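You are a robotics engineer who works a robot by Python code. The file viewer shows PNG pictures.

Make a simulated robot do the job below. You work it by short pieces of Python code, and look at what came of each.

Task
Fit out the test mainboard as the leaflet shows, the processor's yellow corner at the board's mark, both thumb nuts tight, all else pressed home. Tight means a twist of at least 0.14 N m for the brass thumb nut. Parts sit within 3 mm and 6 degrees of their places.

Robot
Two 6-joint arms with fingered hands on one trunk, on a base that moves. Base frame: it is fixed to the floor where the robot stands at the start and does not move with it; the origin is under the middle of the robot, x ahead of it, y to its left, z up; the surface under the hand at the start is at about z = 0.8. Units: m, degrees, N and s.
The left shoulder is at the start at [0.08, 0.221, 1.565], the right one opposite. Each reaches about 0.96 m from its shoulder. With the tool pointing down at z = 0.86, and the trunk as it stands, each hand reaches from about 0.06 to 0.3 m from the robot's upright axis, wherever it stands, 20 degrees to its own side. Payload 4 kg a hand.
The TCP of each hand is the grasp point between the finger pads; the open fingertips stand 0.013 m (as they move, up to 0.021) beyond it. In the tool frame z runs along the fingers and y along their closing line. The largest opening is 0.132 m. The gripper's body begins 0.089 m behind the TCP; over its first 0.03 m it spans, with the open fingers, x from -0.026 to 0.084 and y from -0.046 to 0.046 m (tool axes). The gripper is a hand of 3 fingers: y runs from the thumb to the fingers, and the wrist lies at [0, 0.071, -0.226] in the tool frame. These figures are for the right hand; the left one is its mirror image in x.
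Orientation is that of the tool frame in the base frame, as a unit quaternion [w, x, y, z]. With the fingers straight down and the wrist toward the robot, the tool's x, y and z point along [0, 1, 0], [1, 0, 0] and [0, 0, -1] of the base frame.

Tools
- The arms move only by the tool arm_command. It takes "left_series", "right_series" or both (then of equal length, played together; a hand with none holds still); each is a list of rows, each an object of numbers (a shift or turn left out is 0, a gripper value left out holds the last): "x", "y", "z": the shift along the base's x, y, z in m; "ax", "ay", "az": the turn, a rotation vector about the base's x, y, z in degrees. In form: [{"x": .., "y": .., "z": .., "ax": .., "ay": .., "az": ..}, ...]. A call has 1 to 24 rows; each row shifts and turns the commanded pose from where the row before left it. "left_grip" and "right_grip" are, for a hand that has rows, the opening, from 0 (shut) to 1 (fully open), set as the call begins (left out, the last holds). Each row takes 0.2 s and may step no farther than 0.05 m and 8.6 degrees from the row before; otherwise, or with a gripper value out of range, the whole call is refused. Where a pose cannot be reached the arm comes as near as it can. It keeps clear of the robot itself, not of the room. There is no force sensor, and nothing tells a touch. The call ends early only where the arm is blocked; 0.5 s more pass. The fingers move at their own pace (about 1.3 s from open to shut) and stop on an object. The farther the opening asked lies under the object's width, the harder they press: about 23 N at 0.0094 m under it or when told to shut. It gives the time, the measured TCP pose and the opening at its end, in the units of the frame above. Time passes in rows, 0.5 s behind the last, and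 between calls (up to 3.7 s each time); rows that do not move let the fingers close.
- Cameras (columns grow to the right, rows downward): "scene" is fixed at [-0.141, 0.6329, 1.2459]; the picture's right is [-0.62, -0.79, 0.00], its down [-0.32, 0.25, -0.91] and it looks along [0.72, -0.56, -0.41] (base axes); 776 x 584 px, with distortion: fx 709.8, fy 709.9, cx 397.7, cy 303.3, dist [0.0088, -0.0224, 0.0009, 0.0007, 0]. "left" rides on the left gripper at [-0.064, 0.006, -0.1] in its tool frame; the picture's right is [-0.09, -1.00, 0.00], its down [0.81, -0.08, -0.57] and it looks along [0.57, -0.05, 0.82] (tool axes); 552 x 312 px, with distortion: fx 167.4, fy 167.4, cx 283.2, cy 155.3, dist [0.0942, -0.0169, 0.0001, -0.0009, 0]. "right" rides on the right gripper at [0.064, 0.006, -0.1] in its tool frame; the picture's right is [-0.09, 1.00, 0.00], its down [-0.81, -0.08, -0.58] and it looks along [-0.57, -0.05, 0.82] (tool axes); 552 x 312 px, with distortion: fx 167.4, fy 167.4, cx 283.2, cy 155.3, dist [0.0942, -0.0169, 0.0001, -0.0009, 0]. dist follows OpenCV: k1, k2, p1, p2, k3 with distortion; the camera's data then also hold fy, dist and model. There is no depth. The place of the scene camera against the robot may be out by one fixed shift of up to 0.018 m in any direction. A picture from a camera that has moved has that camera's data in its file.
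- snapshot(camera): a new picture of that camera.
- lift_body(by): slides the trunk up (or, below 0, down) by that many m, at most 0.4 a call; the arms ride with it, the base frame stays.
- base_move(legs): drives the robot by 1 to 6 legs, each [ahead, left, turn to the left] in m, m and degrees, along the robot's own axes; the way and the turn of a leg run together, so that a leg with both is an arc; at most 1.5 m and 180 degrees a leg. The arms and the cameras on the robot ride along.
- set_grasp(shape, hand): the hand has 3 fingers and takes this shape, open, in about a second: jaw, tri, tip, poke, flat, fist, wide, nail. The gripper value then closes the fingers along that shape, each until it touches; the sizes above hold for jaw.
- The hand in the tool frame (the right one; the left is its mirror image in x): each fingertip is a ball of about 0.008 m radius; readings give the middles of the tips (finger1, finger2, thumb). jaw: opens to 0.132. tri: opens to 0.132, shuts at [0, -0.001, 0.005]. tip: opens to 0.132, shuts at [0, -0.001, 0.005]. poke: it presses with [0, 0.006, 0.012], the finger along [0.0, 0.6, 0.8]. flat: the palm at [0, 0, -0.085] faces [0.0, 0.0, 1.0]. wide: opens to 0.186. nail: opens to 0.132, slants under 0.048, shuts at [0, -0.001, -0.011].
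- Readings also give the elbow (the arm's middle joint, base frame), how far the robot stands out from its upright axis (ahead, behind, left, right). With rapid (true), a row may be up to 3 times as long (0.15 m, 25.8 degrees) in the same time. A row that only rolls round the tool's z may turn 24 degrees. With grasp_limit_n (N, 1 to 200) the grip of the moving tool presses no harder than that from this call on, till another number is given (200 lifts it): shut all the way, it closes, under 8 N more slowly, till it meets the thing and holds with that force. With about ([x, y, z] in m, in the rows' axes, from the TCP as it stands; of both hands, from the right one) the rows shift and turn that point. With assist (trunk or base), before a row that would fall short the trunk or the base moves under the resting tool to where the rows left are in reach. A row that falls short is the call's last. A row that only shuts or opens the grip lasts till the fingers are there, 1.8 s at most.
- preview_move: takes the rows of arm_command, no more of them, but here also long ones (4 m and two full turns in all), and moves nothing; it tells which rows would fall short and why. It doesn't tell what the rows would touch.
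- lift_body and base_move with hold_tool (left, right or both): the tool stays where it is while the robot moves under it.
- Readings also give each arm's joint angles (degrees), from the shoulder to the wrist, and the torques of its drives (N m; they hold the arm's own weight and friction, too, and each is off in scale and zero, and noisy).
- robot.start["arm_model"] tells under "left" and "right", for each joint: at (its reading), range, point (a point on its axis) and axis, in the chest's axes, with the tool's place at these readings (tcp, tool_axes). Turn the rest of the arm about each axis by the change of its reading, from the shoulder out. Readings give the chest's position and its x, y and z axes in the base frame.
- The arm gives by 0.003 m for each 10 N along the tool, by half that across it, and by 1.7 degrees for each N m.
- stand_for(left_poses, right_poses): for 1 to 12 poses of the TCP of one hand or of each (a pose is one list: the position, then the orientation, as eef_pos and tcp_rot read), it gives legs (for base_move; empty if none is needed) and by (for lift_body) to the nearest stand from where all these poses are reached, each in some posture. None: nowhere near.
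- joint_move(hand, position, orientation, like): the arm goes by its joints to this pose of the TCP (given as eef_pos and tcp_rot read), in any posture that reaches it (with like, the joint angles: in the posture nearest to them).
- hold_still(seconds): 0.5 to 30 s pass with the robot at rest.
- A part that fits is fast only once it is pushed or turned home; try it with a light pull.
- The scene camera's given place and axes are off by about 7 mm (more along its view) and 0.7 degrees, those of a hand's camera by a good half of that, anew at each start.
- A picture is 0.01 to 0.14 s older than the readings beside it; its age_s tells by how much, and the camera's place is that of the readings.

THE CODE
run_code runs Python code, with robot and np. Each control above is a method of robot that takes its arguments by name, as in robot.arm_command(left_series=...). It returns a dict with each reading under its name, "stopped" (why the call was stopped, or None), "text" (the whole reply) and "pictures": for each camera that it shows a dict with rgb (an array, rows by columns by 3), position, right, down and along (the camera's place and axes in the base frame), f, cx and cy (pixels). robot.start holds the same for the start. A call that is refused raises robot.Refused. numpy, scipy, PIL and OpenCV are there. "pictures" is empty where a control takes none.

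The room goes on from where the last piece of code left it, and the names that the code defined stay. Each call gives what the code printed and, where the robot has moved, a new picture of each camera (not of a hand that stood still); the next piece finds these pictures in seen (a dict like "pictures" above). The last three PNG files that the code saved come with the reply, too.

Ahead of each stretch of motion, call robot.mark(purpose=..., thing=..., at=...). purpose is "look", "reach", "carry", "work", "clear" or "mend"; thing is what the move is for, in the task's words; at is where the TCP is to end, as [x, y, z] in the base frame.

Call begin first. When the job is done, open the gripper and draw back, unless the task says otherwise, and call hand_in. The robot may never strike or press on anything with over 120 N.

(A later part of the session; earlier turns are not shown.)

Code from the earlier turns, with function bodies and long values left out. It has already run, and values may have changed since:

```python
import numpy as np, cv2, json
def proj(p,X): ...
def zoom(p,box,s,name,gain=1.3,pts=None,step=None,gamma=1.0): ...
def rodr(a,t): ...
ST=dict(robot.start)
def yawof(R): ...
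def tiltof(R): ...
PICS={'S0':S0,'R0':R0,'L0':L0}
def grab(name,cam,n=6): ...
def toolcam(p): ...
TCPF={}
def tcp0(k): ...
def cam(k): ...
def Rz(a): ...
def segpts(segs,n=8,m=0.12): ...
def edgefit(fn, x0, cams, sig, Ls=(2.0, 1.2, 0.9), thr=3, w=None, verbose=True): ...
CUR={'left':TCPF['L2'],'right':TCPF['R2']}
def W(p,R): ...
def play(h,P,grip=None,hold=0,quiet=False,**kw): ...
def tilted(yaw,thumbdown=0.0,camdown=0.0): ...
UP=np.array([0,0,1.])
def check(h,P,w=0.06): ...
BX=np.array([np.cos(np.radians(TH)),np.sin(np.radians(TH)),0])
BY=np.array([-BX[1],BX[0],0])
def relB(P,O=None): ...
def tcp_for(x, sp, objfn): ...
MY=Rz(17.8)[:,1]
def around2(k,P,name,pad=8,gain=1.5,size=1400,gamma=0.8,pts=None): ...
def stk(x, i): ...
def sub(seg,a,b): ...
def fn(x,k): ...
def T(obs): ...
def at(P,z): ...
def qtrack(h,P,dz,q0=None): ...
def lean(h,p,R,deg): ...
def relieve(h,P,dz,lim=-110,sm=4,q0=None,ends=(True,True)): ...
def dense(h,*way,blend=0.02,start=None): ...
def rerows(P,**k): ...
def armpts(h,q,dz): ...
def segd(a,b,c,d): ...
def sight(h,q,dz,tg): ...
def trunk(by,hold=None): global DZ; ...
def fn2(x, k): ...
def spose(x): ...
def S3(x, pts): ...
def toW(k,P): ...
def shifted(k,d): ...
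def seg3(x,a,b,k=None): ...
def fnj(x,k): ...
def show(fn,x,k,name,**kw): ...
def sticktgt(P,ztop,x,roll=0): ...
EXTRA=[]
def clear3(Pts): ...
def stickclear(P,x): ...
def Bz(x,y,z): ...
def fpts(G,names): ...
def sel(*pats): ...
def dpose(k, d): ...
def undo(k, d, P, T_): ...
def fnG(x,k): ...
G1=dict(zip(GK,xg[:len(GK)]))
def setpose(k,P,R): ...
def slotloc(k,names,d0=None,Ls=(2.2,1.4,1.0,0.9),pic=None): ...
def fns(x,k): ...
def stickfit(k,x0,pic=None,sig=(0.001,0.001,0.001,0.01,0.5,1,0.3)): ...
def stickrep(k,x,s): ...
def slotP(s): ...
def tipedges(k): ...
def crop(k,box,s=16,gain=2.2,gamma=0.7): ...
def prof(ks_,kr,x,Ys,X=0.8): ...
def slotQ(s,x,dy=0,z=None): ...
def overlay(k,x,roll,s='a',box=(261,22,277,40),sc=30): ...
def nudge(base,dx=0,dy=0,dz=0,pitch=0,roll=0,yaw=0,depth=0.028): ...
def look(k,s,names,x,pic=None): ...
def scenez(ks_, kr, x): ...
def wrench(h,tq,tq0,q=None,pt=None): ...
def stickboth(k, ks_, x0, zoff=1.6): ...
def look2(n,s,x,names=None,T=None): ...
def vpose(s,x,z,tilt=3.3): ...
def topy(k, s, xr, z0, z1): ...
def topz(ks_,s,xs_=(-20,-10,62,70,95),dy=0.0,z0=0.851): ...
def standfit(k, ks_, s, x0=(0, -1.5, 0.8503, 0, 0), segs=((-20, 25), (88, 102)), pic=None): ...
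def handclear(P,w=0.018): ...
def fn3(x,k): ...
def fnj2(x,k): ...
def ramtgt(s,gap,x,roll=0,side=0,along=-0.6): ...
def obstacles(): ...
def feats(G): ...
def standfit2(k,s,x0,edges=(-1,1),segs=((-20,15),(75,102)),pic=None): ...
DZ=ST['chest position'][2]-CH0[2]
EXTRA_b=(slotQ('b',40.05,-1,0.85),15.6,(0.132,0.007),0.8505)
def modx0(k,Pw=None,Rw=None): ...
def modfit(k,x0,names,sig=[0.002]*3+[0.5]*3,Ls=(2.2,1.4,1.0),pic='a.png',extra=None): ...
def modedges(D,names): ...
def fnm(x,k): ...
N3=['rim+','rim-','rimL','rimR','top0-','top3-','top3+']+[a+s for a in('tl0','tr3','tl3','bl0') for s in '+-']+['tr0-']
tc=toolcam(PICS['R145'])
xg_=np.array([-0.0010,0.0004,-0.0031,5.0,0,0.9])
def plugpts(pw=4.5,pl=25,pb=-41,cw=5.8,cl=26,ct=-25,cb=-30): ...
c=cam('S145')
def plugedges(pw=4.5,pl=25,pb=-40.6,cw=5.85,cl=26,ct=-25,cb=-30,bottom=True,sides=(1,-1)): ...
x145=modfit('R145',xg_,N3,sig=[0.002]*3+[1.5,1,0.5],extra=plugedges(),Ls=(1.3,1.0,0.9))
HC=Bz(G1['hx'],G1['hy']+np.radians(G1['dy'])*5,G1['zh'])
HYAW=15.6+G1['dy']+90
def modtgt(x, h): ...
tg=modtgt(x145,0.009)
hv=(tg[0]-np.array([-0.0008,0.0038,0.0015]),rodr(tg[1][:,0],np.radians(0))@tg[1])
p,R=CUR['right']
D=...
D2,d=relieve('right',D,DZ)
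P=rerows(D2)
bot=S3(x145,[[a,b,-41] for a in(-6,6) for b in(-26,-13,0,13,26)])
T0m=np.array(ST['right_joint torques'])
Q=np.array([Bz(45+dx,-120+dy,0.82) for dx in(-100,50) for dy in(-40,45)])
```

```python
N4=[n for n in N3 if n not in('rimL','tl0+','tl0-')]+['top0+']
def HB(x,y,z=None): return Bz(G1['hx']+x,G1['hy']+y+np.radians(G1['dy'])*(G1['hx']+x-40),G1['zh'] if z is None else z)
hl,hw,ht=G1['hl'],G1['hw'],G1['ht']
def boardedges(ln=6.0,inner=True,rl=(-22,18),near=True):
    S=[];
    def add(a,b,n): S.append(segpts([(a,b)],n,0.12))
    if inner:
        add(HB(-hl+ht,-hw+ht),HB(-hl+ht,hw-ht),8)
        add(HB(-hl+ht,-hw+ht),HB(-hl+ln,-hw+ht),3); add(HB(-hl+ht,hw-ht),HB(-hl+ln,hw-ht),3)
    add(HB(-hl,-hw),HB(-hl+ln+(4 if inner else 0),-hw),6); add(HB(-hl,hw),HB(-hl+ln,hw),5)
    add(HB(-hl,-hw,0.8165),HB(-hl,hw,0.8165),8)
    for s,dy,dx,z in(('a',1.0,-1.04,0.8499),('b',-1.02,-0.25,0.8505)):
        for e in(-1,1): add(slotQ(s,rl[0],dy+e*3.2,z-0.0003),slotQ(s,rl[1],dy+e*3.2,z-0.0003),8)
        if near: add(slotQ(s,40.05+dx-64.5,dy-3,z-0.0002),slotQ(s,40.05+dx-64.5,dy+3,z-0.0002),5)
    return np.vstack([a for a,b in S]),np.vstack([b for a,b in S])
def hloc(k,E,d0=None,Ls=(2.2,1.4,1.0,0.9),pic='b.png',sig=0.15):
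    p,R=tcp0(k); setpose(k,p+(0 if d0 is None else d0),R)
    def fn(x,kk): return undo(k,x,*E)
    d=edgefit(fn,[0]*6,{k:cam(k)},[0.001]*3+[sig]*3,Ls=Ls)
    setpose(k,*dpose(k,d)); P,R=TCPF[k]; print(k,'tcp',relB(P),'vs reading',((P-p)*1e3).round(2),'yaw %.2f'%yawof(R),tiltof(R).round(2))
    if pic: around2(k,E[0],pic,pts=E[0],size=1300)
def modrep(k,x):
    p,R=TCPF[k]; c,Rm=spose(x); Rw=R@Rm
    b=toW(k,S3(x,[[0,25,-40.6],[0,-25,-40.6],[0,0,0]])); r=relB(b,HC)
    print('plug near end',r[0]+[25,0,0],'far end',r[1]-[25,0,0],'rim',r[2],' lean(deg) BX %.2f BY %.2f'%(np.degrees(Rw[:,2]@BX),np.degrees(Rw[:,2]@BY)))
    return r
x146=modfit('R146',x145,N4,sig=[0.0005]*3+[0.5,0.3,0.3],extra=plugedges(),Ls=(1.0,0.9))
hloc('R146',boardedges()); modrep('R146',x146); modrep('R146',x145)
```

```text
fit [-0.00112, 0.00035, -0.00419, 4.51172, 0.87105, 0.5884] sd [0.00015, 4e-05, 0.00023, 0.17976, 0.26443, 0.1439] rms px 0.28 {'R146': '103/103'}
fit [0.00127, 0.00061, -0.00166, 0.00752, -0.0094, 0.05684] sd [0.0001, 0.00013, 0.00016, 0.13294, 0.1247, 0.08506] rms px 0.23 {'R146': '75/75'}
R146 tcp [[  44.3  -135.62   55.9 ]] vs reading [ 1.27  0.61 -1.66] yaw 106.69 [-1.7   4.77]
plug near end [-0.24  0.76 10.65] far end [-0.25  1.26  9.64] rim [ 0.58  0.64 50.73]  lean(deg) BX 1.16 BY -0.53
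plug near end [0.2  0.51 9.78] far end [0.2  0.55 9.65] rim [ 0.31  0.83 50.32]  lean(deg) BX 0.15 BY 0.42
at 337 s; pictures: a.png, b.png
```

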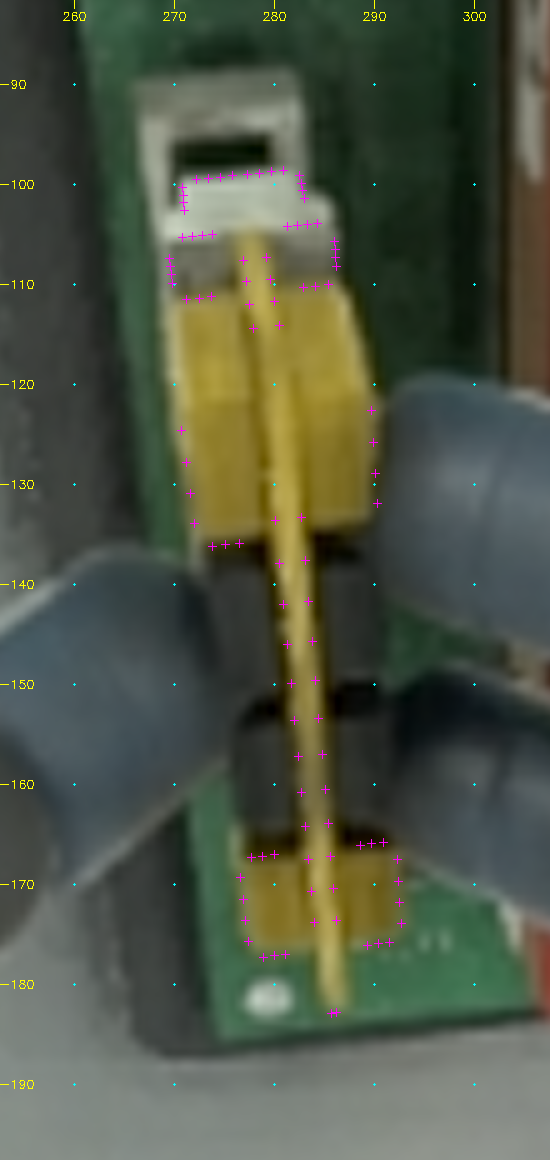

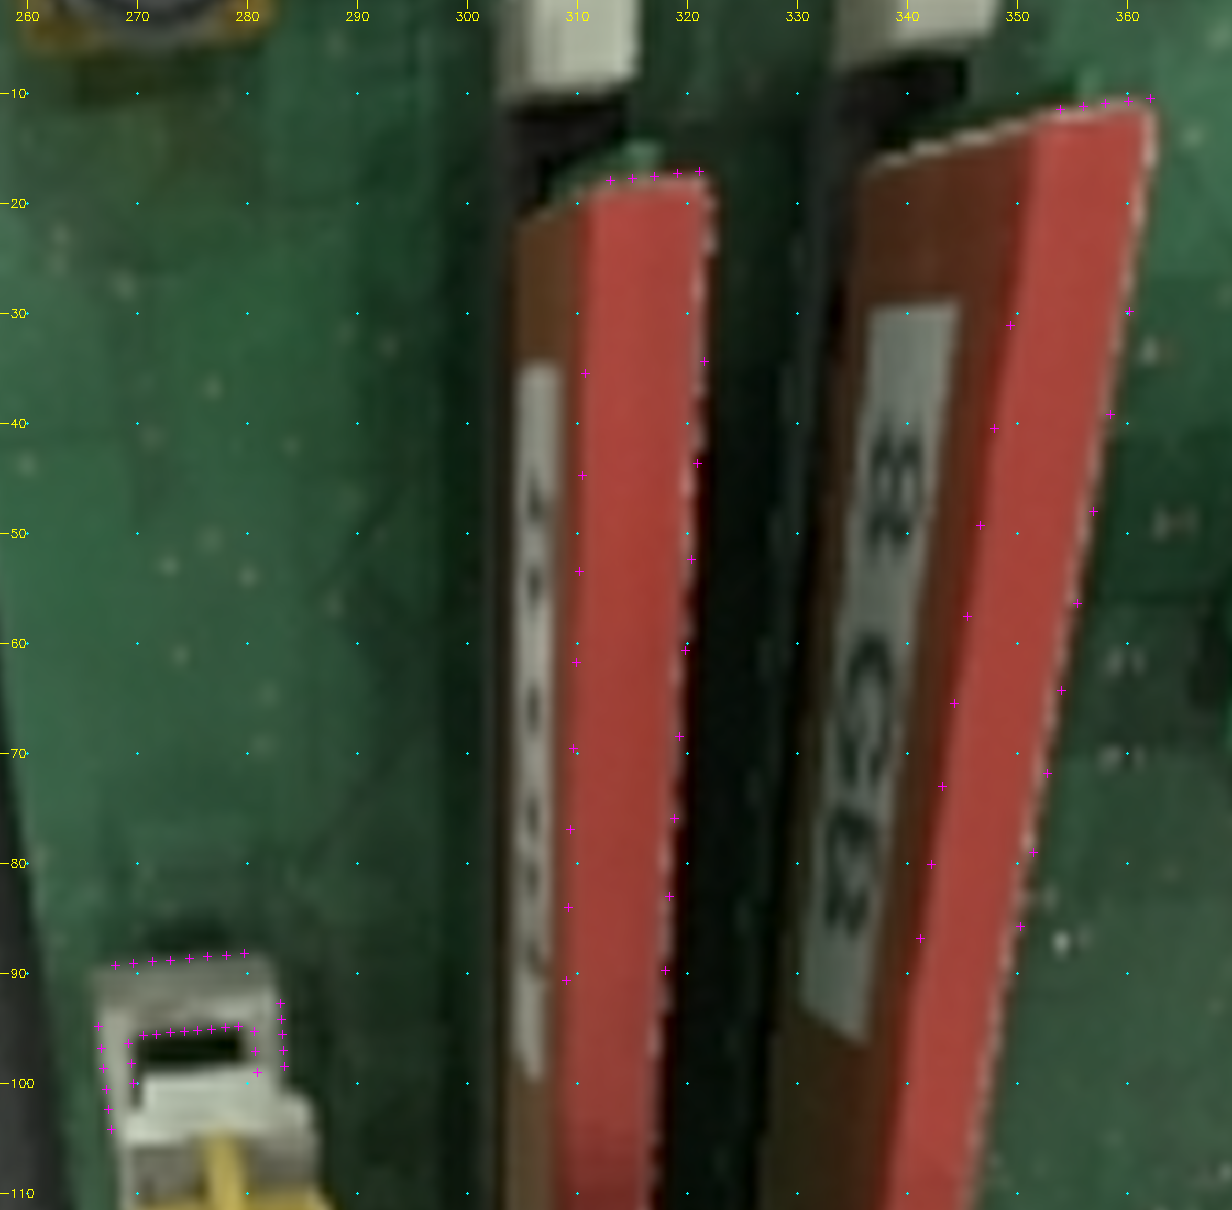

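```python
xm_=(x145+x146)/2
b0=CUR['right']
play('right',[b0,nudge(b0,0,-0.5,-4),nudge(b0,0,-0.8,-7.5)])
grab('R147','right')
x147=modfit('R147',xm_,N4,sig=[0.0005]*3+[0.5,0.3,0.3],extra=plugedges(),Ls=(1.0,0.9))
hloc('R147',boardedges(ln=3.5,inner=False,near=False),d0=np.array([0.001,0.0005,-0.001])); modrep('R147',x147); modrep('R147',xm_)
zoom(cam('R147'),(258,84,300,126),24,'c.png',gain=1.5,gamma=0.9,step=5)
print(wrench('right',ST['right_joint torques'],T0m)[0].round(2))
```

```text
right t=338.4 p=[ 0.5935 -0.2592  0.8689] err(mm)=[-2.1  2.8  2.8] yaw=106.68 tilt=[-1.73  4.72] w=0.0088 q=[-1.3, 23.0, 0.0, 50.3, -36.7, -67.7, -92.7] stop=None
   > right joints allow a turn about the tool's z of: [40.0, -60.0]
fit [-0.00113, 0.00037, -0.00417, 4.90833, 0.67295, 0.5467] sd [0.00014, 4e-05, 0.00021, 0.17681, 0.23522, 0.1317] rms px 0.30 {'R147': '103/103'}
fit [0.00014, 0.00037, -1e-05, 0.05091, 0.0081, -0.02591] sd [0.00016, 0.00013, 0.00024, 0.13752, 0.14207, 0.1199] rms px 0.18 {'R147': '51/51'}
R147 tcp [[  44.18 -136.95   47.76]] vs reading [ 1.14  0.87 -1.01] yaw 106.65 [-1.72  4.74]
plug near end [-0.23 -0.83  2.41] far end [-0.24 -0.34  1.55] rim [ 0.47 -0.67 42.57]  lean(deg) BX 0.99 BY -0.12
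plug near end [-0.16 -0.68  2.09] far end [-0.16 -0.45  1.49] rim [ 0.33 -0.6  42.39]  lean(deg) BX 0.69 BY -0.04
[-0.1  -0.6  -0.76  0.03 -0.04 -0.06]
at 338 s; pictures: scene, right, a.png, b.png, c.png
```

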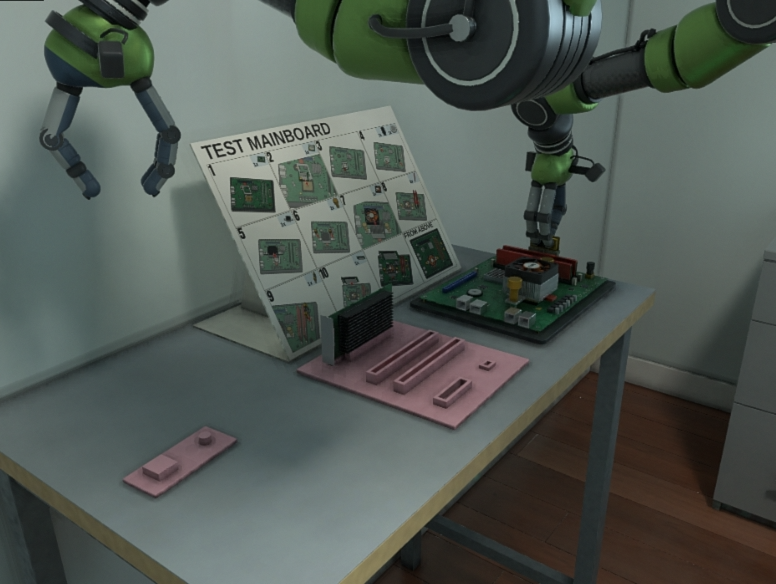

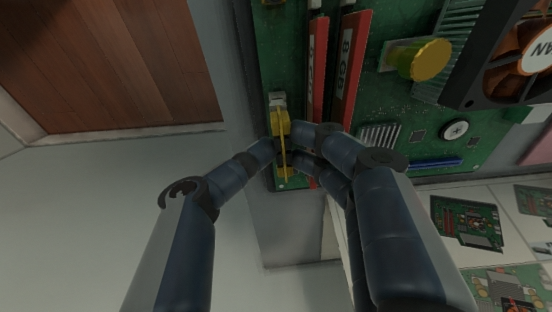

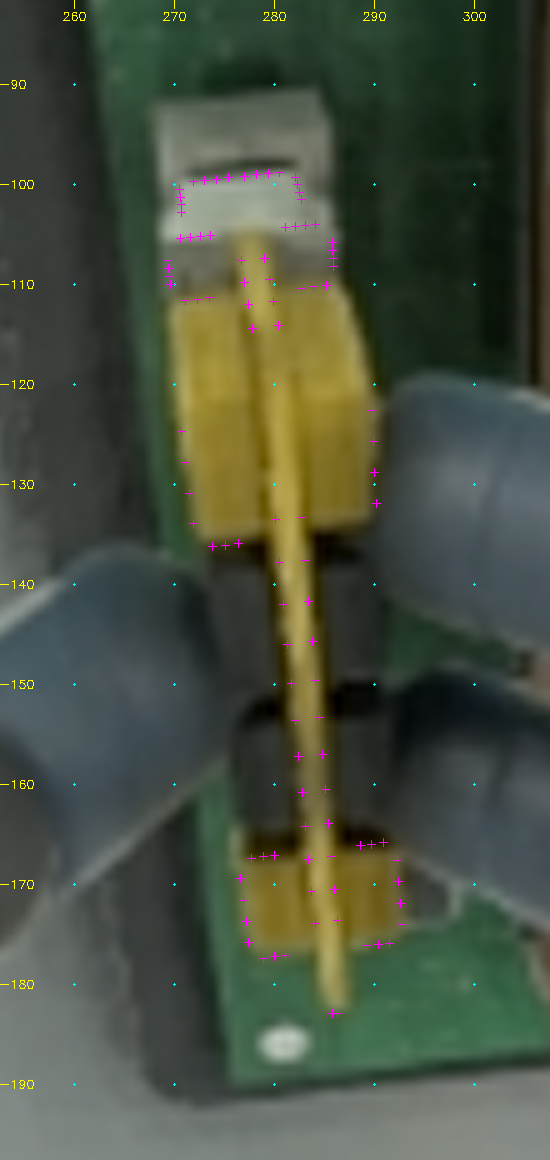

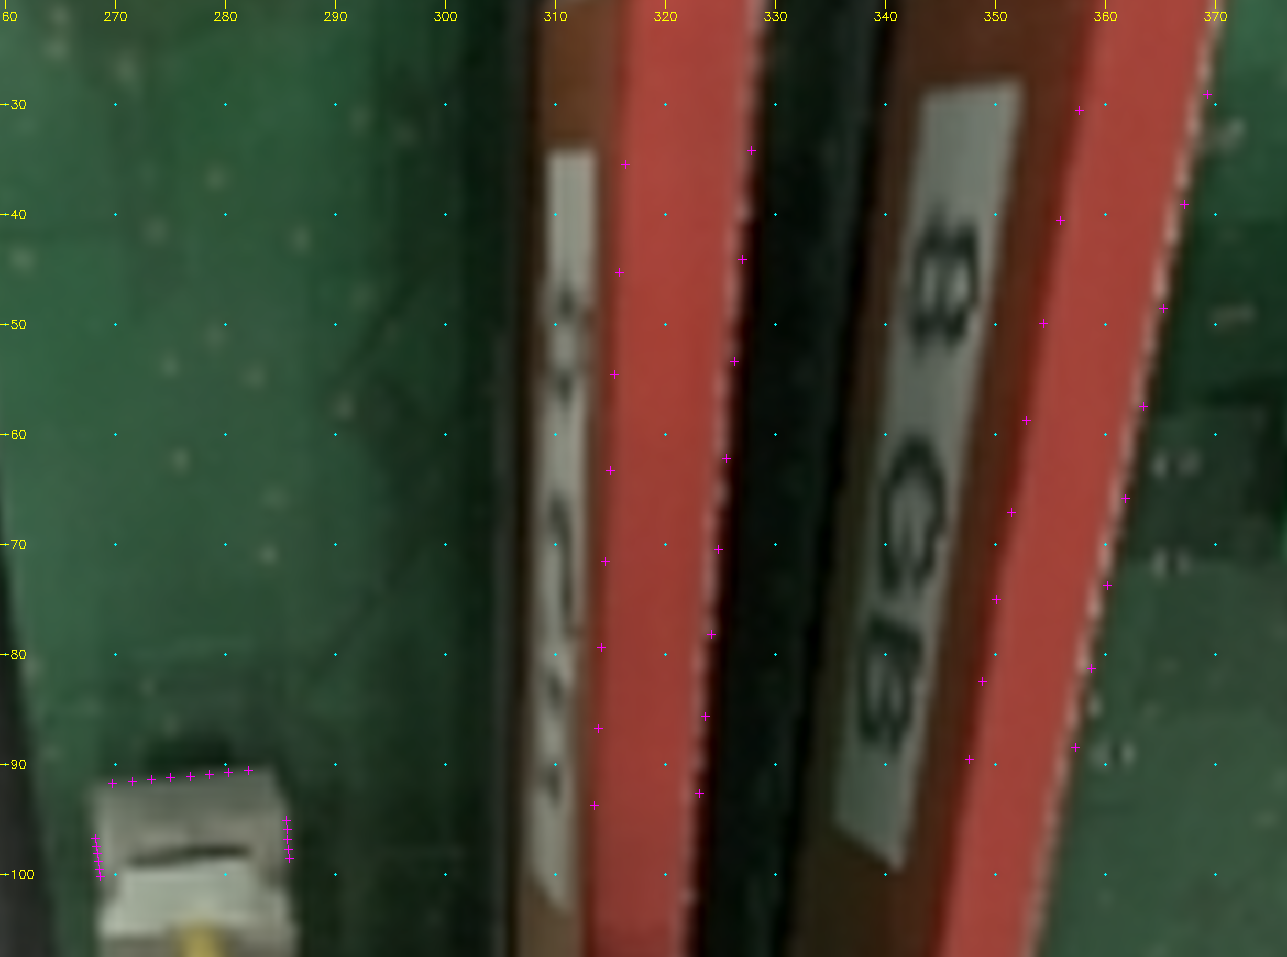

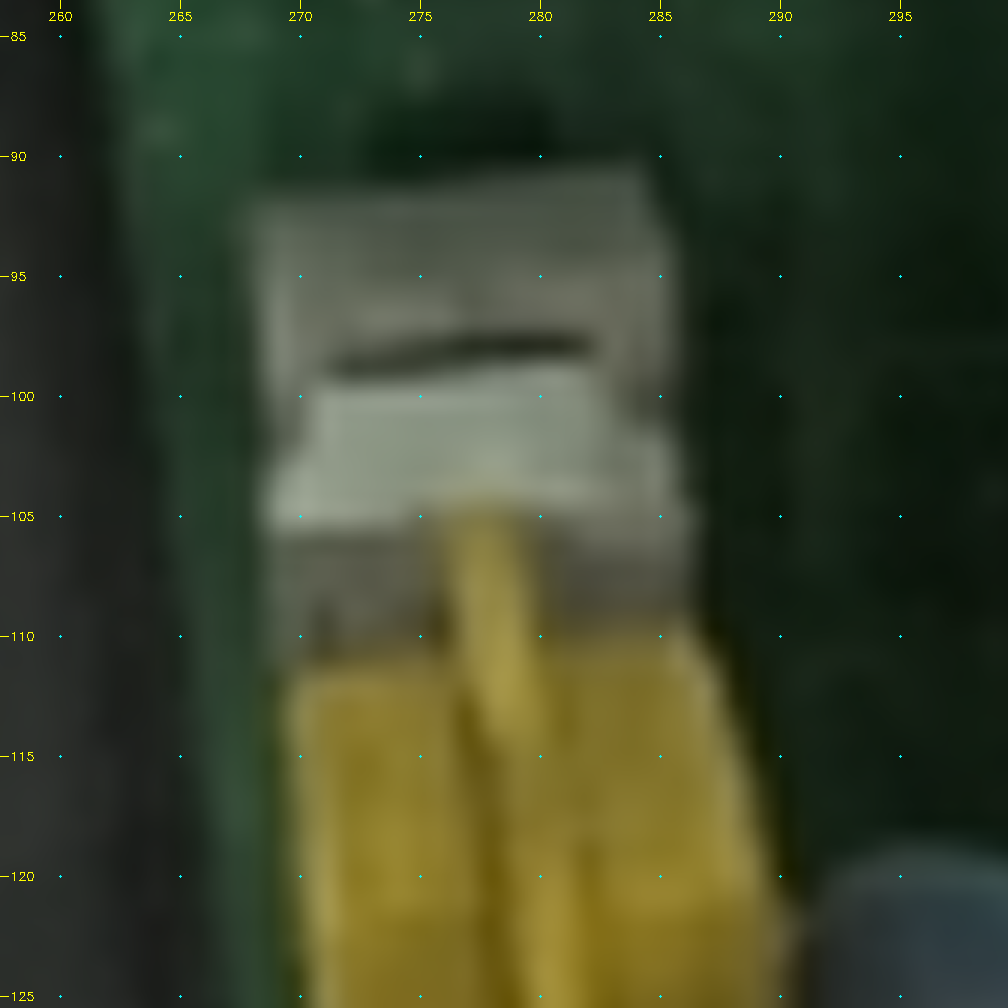

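```python
b1=CUR['right']
play('right',[b1,nudge(b1,0,0.5,-1.5),nudge(b1,0,0.5,-3.5),nudge(b1,0,0.5,-5.5)])
def mlook(k,x0,d0=np.array([0.001,0.0008,-0.001])):
    grab(k,'right')
    x=modfit(k,x0,N4,sig=[0.001]*3+[1,0.5,0.3],extra=plugedges(bottom=False,sides=()),Ls=(1.5,1.0,0.9),pic=None)
    hloc(k,boardedges(ln=3.0,inner=False,near=False),d0=d0,pic=None); modrep(k,x)
    zoom(cam(k),(245,80,335,190),11,'c.png',gain=1.5,gamma=0.9)
    print('F',wrench('right',ST['right_joint torques'],T0m)[0].round(2),'tips',np.round(np.array(ST['right_fingertips'])*1e3,1).tolist())
    return x
x148=mlook('R148',xm_)
```

```text
right t=339.4 p=[ 0.5941 -0.2581  0.8641] err(mm)=[-1.4  3.4  3.5] yaw=106.68 tilt=[-1.73  4.72] w=0.0089 q=[-1.3, 23.7, 0.0, 48.0, -37.1, -66.6, -91.7] stop=None
   > right joints allow a turn about the tool's z of: [30.0, -60.0]
fit [-0.0009, 0.00034, -0.00443, 4.72318, 0.02342, 0.57918] sd [0.00014, 4e-05, 0.00024, 0.33754, 0.37852, 0.13384] rms px 0.29 {'R148': '87/87'}
fit [-0.00026, -0.0004, -0.00049, 0.32222, 0.05189, 0.0283] sd [0.00016, 0.00015, 0.00025, 0.2288, 0.15443, 0.12299] rms px 0.19 {'R148': '51/51'}
R148 tcp [[  44.84 -136.74   42.59]] vs reading [ 0.74  0.4  -1.49] yaw 106.74 [-1.78  5.04]
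plug near end [ 0.68 -0.36 -2.81] far end [ 0.68  0.15 -3.07] rim [ 0.9  -0.54 37.66]  lean(deg) BX 0.31 BY -0.62
F [ 0.9  -0.64 -2.91  0.05  0.09 -0.01] tips [[12.3, 11.2, 5.0], [-11.7, 10.7, 5.0], [0.2, -11.8, 3.2]]
at 339 s; pictures: scene, right, c.png
```

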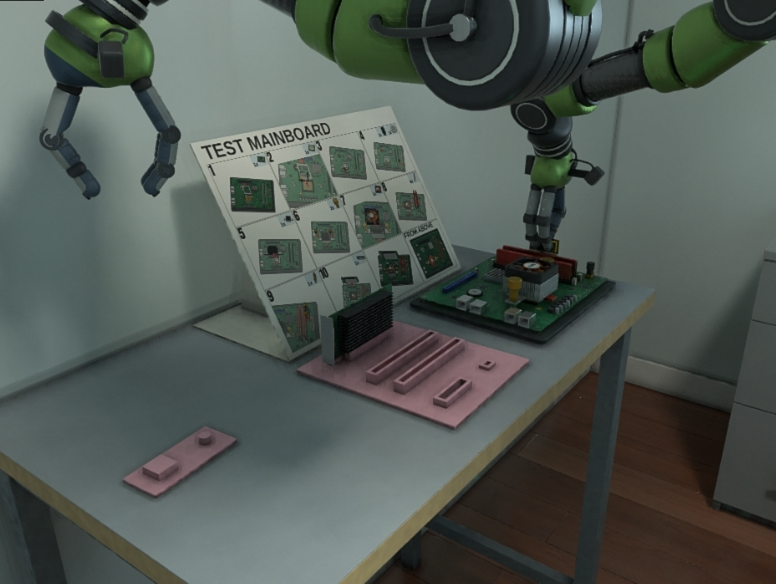

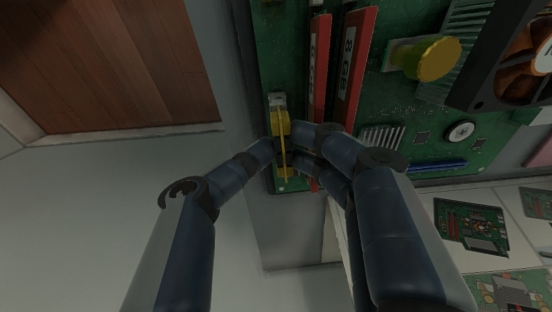

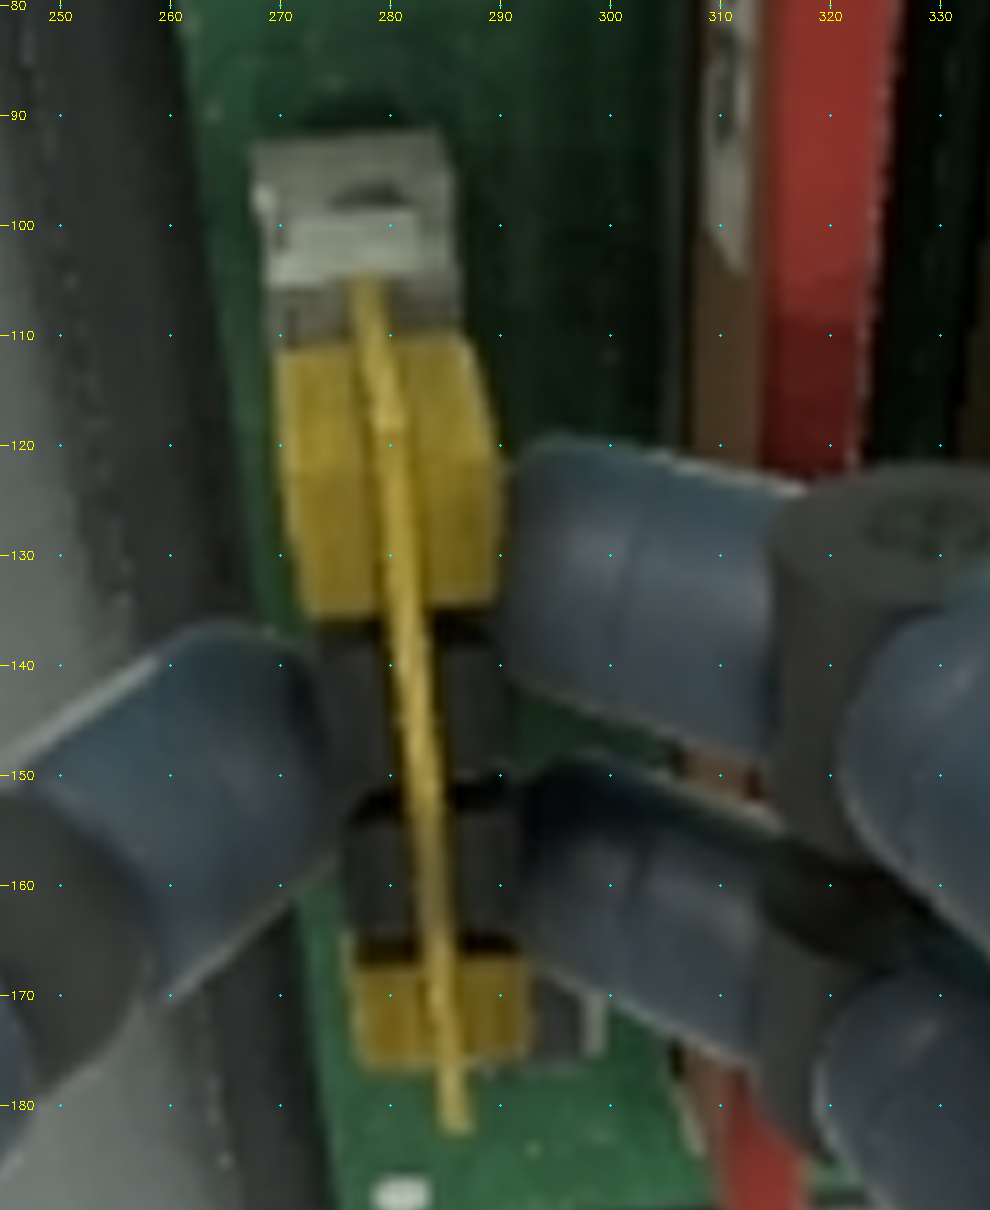

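```python
robot.mark(purpose='work',thing='power module',at=Bz(44.87,-136.24,0.855).tolist())
b2=CUR['right']
play('right',[b2]+[nudge(b2,-0.1*z,0,-z) for z in(2.5,5,7)],grasp_limit_n=22)
x149=mlook('R149',x148)
```

```text
right t=340.2 p=[ 0.5944 -0.2578  0.8605] err(mm)=[-0.4  3.9  6.9] yaw=106.80 tilt=[-1.63  4.74] w=0.0093 q=[-1.2, 24.3, 0.0, 46.2, -37.4, -65.4, -91.0] stop=None
   > right joints allow a turn about the tool's z of: [30.0, -60.0]
fit [-0.00087, 0.00038, -0.00521, 4.02897, 0.06573, 0.78538] sd [0.00013, 4e-05, 0.00025, 0.31656, 0.32542, 0.13051] rms px 0.28 {'R149': '87/87'}
fit [-3e-05, -0.00086, -0.00056, 0.43249, 0.05172, 0.0617] sd [0.00015, 0.00015, 0.00022, 0.23295, 0.15558, 0.13509] rms px 0.19 {'R149': '51/51'}
R149 tcp [[  44.8  -136.99   38.69]] vs reading [ 0.97 -0.06 -1.56] yaw 106.83 [-1.62  5.18]
plug near end [ 0.69 -0.04 -5.98] far end [ 0.69  0.35 -6.12] rim [ 0.81 -0.84 34.54]  lean(deg) BX 0.17 BY -1.40
F [ 0.31 -1.22 -9.35  0.06 -0.02 -0.06] tips [[12.2, 11.2, 4.0], [-11.7, 10.7, 5.0], [-0.8, -10.8, 3.0]]
at 340 s; pictures: scene, right, c.png
```

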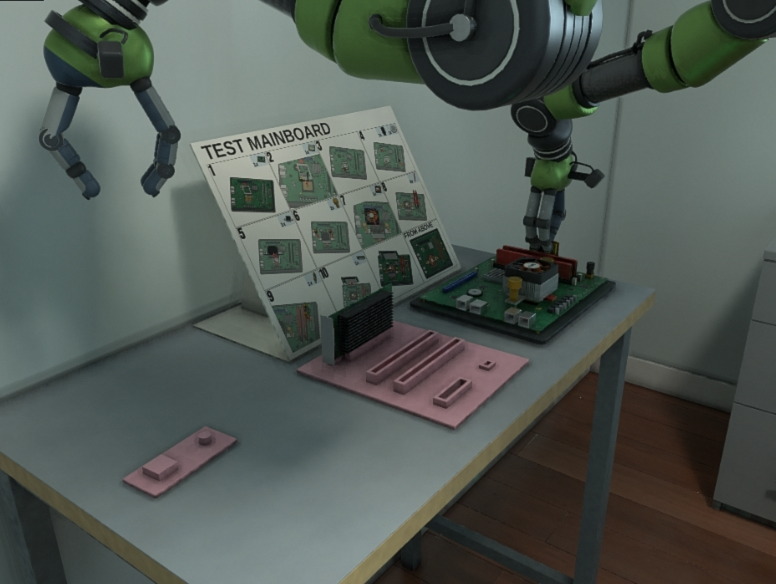

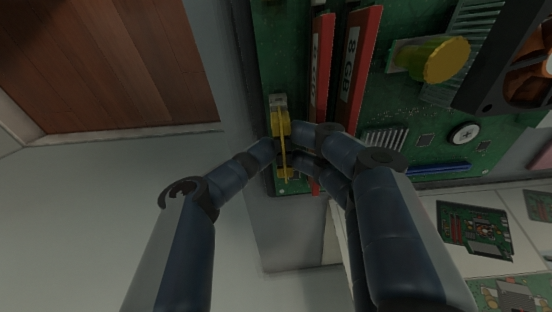

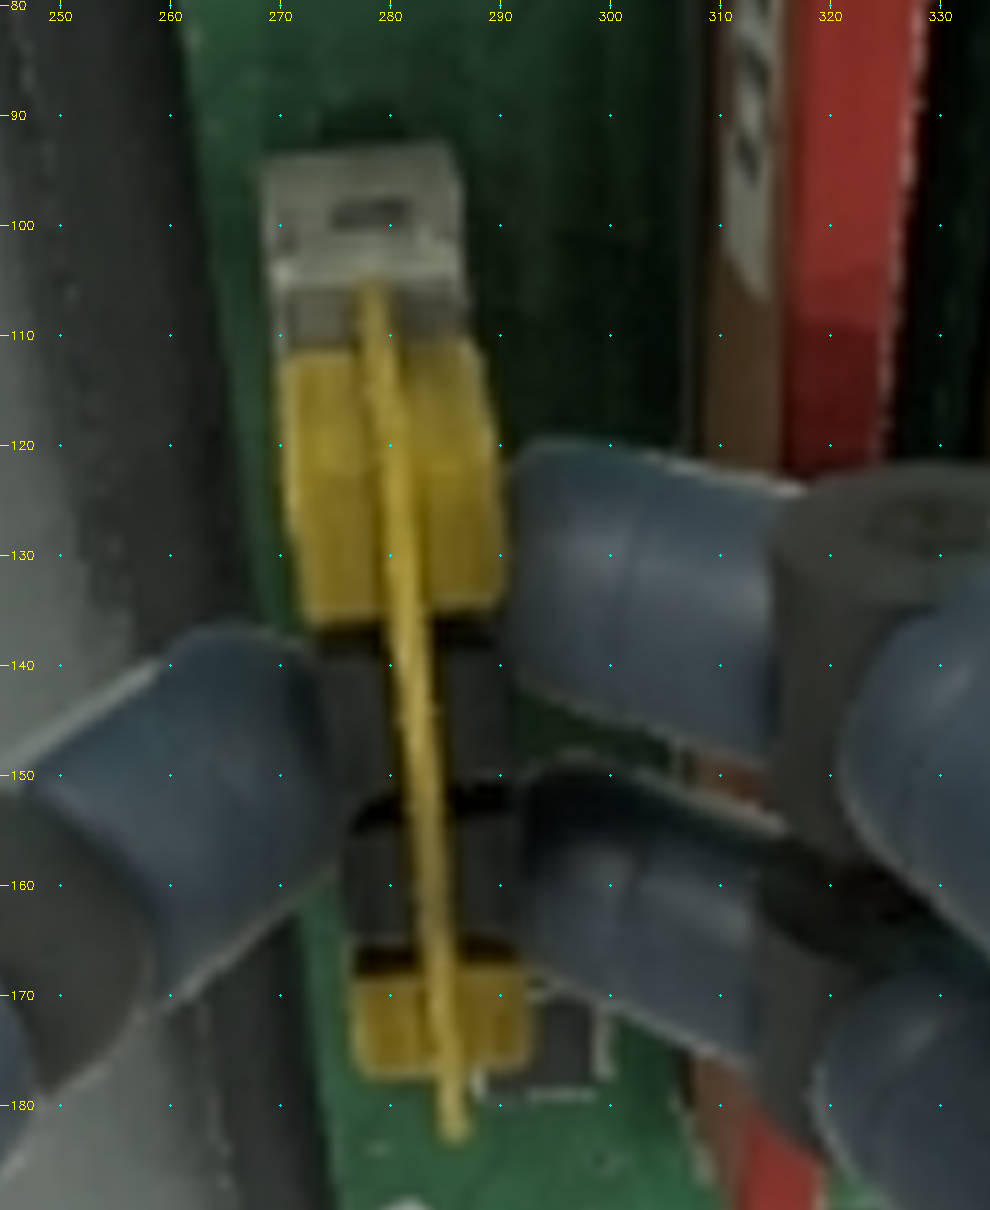

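```python
b3=CUR['right']
play('right',[b3]+[nudge(b3,-0.18*z,0.1*z,-z) for z in(3,6,8)],grasp_limit_n=26)
x150=mlook('R150',x149+[0,0,-0.001,0,0,0])
```

```text
right t=341.1 p=[ 0.5951 -0.2569  0.8533] err(mm)=[1.9 4.4 7.7] yaw=106.56 tilt=[-1.49  4.64] w=0.0100 q=[-1.3, 25.0, 0.0, 44.0, -38.0, -64.2, -89.8] stop=None
   > right joints allow a turn about the tool's z of: [20.0, -60.0]
fit [-0.00061, 0.00054, -0.00613, 4.28363, 0.22951, 0.88754] sd [0.00012, 4e-05, 0.0002, 0.26441, 0.29441, 0.12319] rms px 0.26 {'R150': '87/87'}
fit [-0.00052, -0.0011, -0.00011, 0.21956, 0.08162, 0.02004] sd [0.00014, 0.00012, 0.00021, 0.19379, 0.16882, 0.12202] rms px 0.21 {'R150': '51/51'}
R150 tcp [[  44.75 -136.82   33.12]] vs reading [ 0.48 -0.3  -1.11] yaw 106.67 [-1.57  4.84]
plug near end [  0.23  -0.08 -10.52] far end [  0.23   0.1  -10.86] rim [ 0.51 -0.56 29.91]  lean(deg) BX 0.39 BY -0.81
F [  0.9   -0.02 -13.46   0.08  -0.16   0.03] tips [[12.2, 11.2, 4.0], [-11.7, 10.7, 5.0], [-0.8, -10.8, 3.0]]
at 341 s; pictures: scene, right, c.png
```

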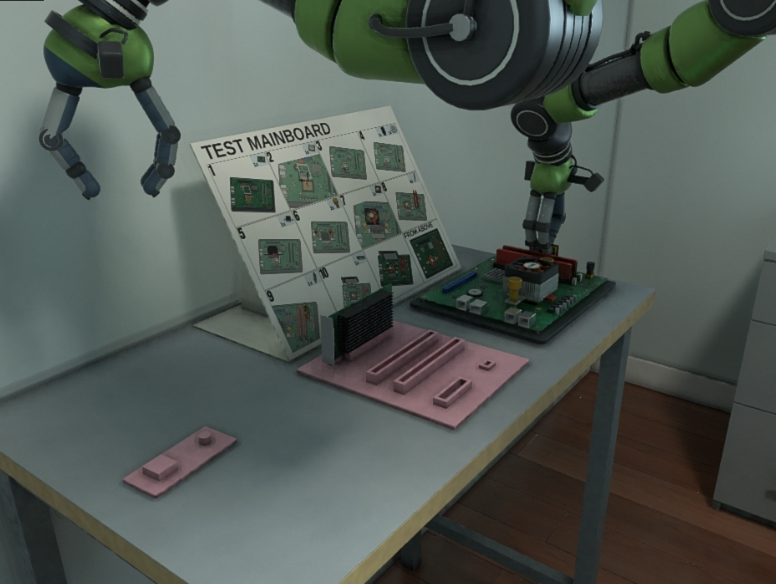

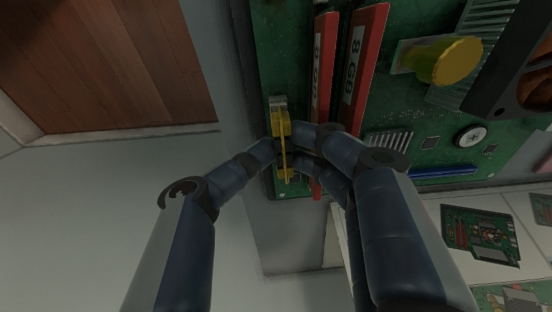

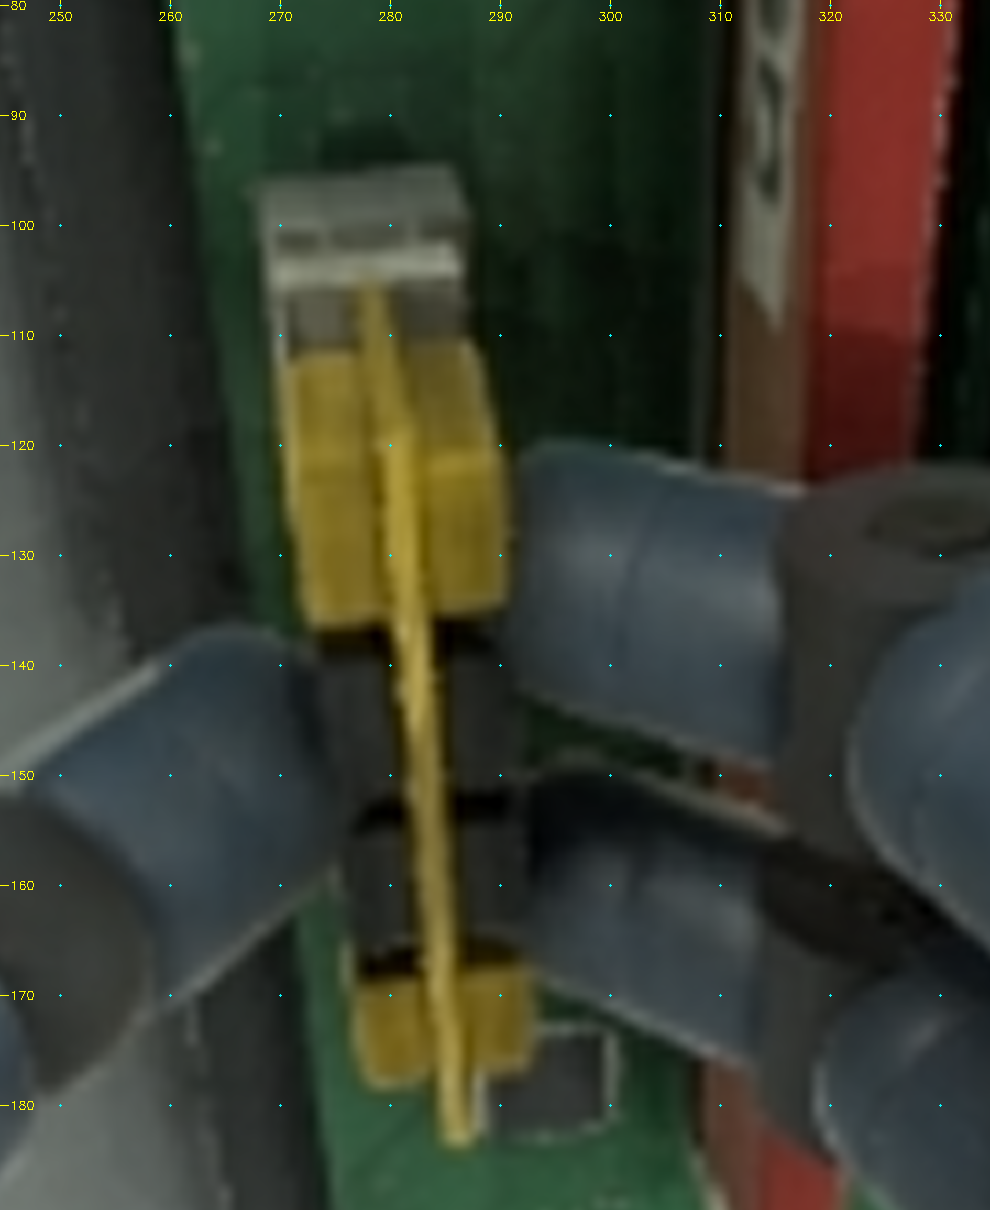

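```python
b4=CUR['right']
play('right',[b4]+[nudge(b4,-0.22*z,0.06*z,-z) for z in(3,5.5)],hold=1)
x151=mlook('R151',x150+[0,0,-0.001,0,0,0],d0=np.array([0.0005,0,-0.001]))
```

```text
right t=341.8 p=[ 0.5955 -0.2586  0.8527] err(mm)=[ 3.5  2.7 12.6] yaw=106.69 tilt=[-1.26  4.67] w=0.0110 q=[-1.2, 25.6, 0.0, 42.6, -38.2, -63.4, -89.2] stop=None
   > right joints allow a turn about the tool's z of: [20.0, -60.0]
fit [-0.00077, 0.00097, -0.00697, 3.91284, 0.11419, 0.79121] sd [0.00015, 4e-05, 0.00023, 0.22973, 0.35149, 0.1247] rms px 0.27 {'R151': '87/87'}
fit [-0.00029, 0.00043, 0.00034, 0.94194, 0.16039, -0.0193] sd [0.00017, 0.00013, 0.00023, 0.22164, 0.22536, 0.12447] rms px 0.16 {'R151': '51/51'}
R151 tcp [[  44.71 -137.22   31.83]] vs reading [ 0.21  0.43 -0.66] yaw 106.67 [-1.37  5.57]
plug near end [  0.66   0.49 -11.13] far end [  0.66   0.72 -11.03] rim [ 0.58 -0.69 29.5 ]  lean(deg) BX -0.10 BY -1.83
F [  2.24   1.26 -23.49   0.08  -0.08   0.01] tips [[12.2, 11.9, 4.3], [-13.2, 10.7, 3.9], [-0.1, -11.2, 2.3]]
at 342 s; pictures: scene, c.png
```

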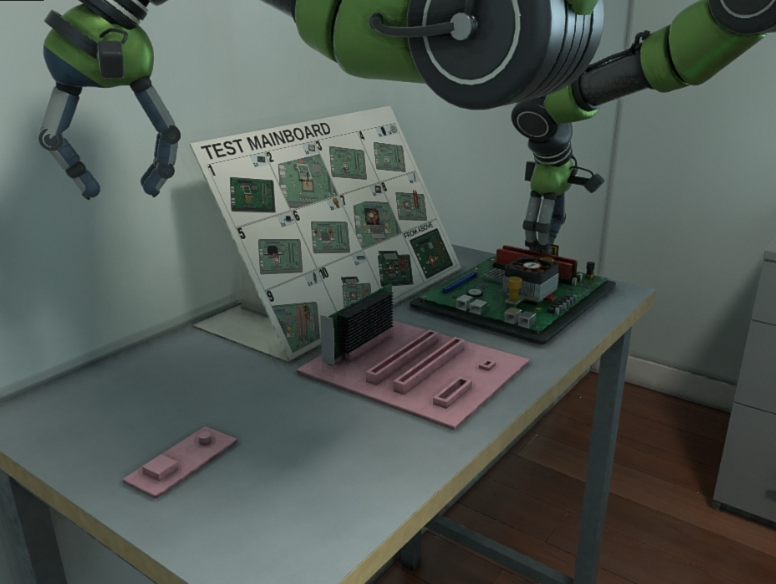

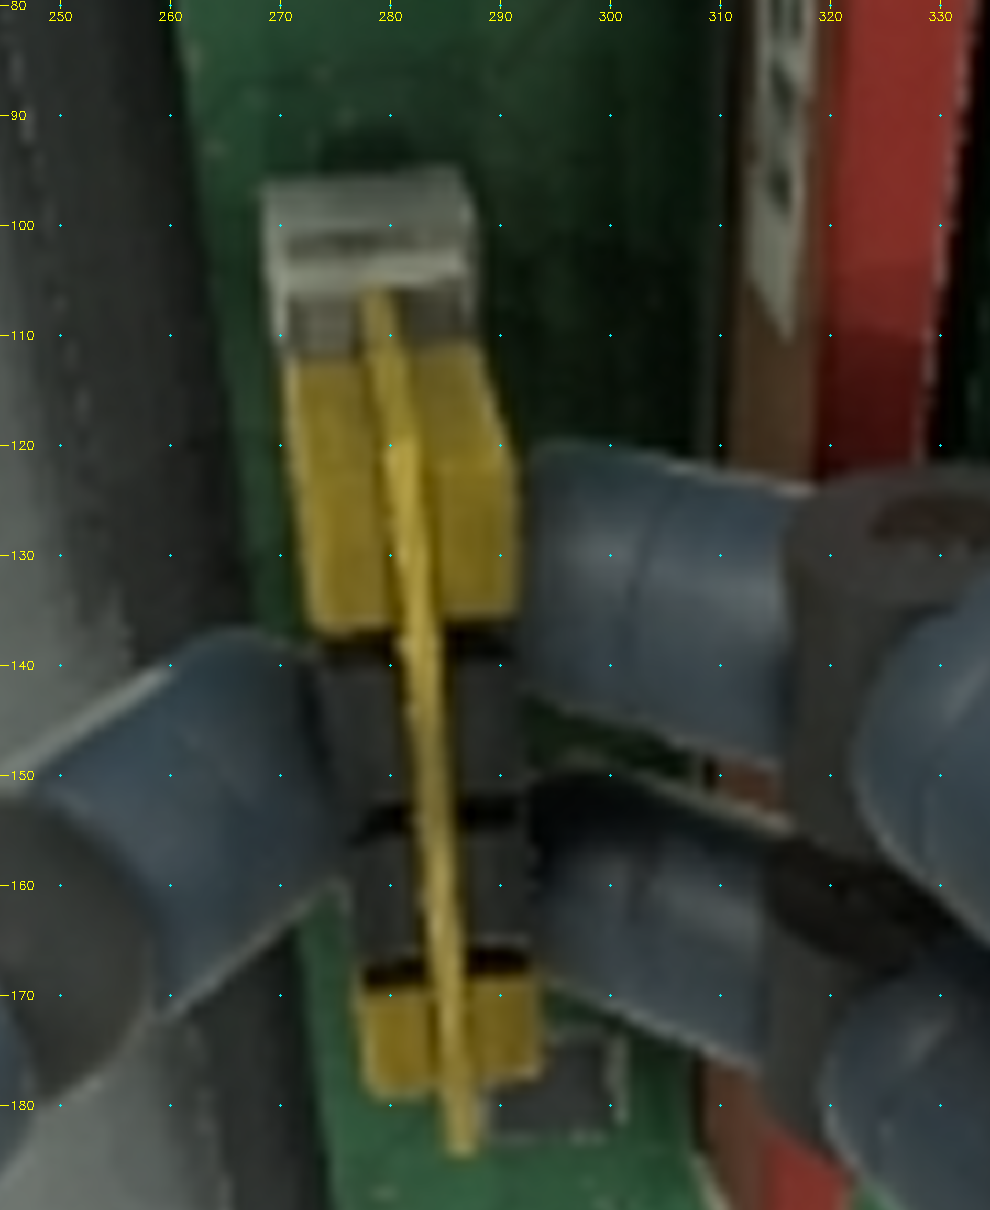

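```python
b5=CUR['right']
play('right',[b5]+[nudge(b5,0.27*z,-0.03*z,z) for z in(5,10,14)],grasp_limit_n=15)
x152=mlook('R152',x151+[0,0,0.002,0,0,0],d0=np.array([0.0008,0,-0.001]))
```

```text
right t=342.9 p=[ 0.5945 -0.2577  0.8541] err(mm)=[-1.2  3.   0. ] yaw=106.69 tilt=[-1.75  4.84] w=0.0086 q=[-1.3, 24.6, 0.0, 45.3, -37.6, -65.0, -90.5] stop=None
   > right joints allow a turn about the tool's z of: [30.0, -60.0]
fit [-0.0008, 0.0006, -0.00451, 4.02286, -0.58371, 0.66734] sd [0.00013, 4e-05, 0.00022, 0.23118, 0.38031, 0.13218] rms px 0.22 {'R152': '87/87'}
fit [0.00013, -0.00038, 0.00036, 0.77358, 0.09082, 0.02015] sd [0.00015, 0.00014, 0.00022, 0.23443, 0.17277, 0.12468] rms px 0.20 {'R152': '51/51'}
R152 tcp [[  44.46 -137.14   34.66]] vs reading [ 0.93 -0.38 -0.64] yaw 106.65 [-1.89  5.54]
plug near end [  0.62   0.41 -10.88] far end [  0.62   0.73 -10.6 ] rim [ 0.41 -0.74 29.84]  lean(deg) BX -0.30 BY -1.84
F [-1.08 -0.44  0.85  0.03 -0.03 -0.11] tips [[12.1, 12.0, 4.5], [-12.3, 10.6, 4.8], [0.0, -11.3, 2.4]]
at 343 s; pictures: scene, c.png
```

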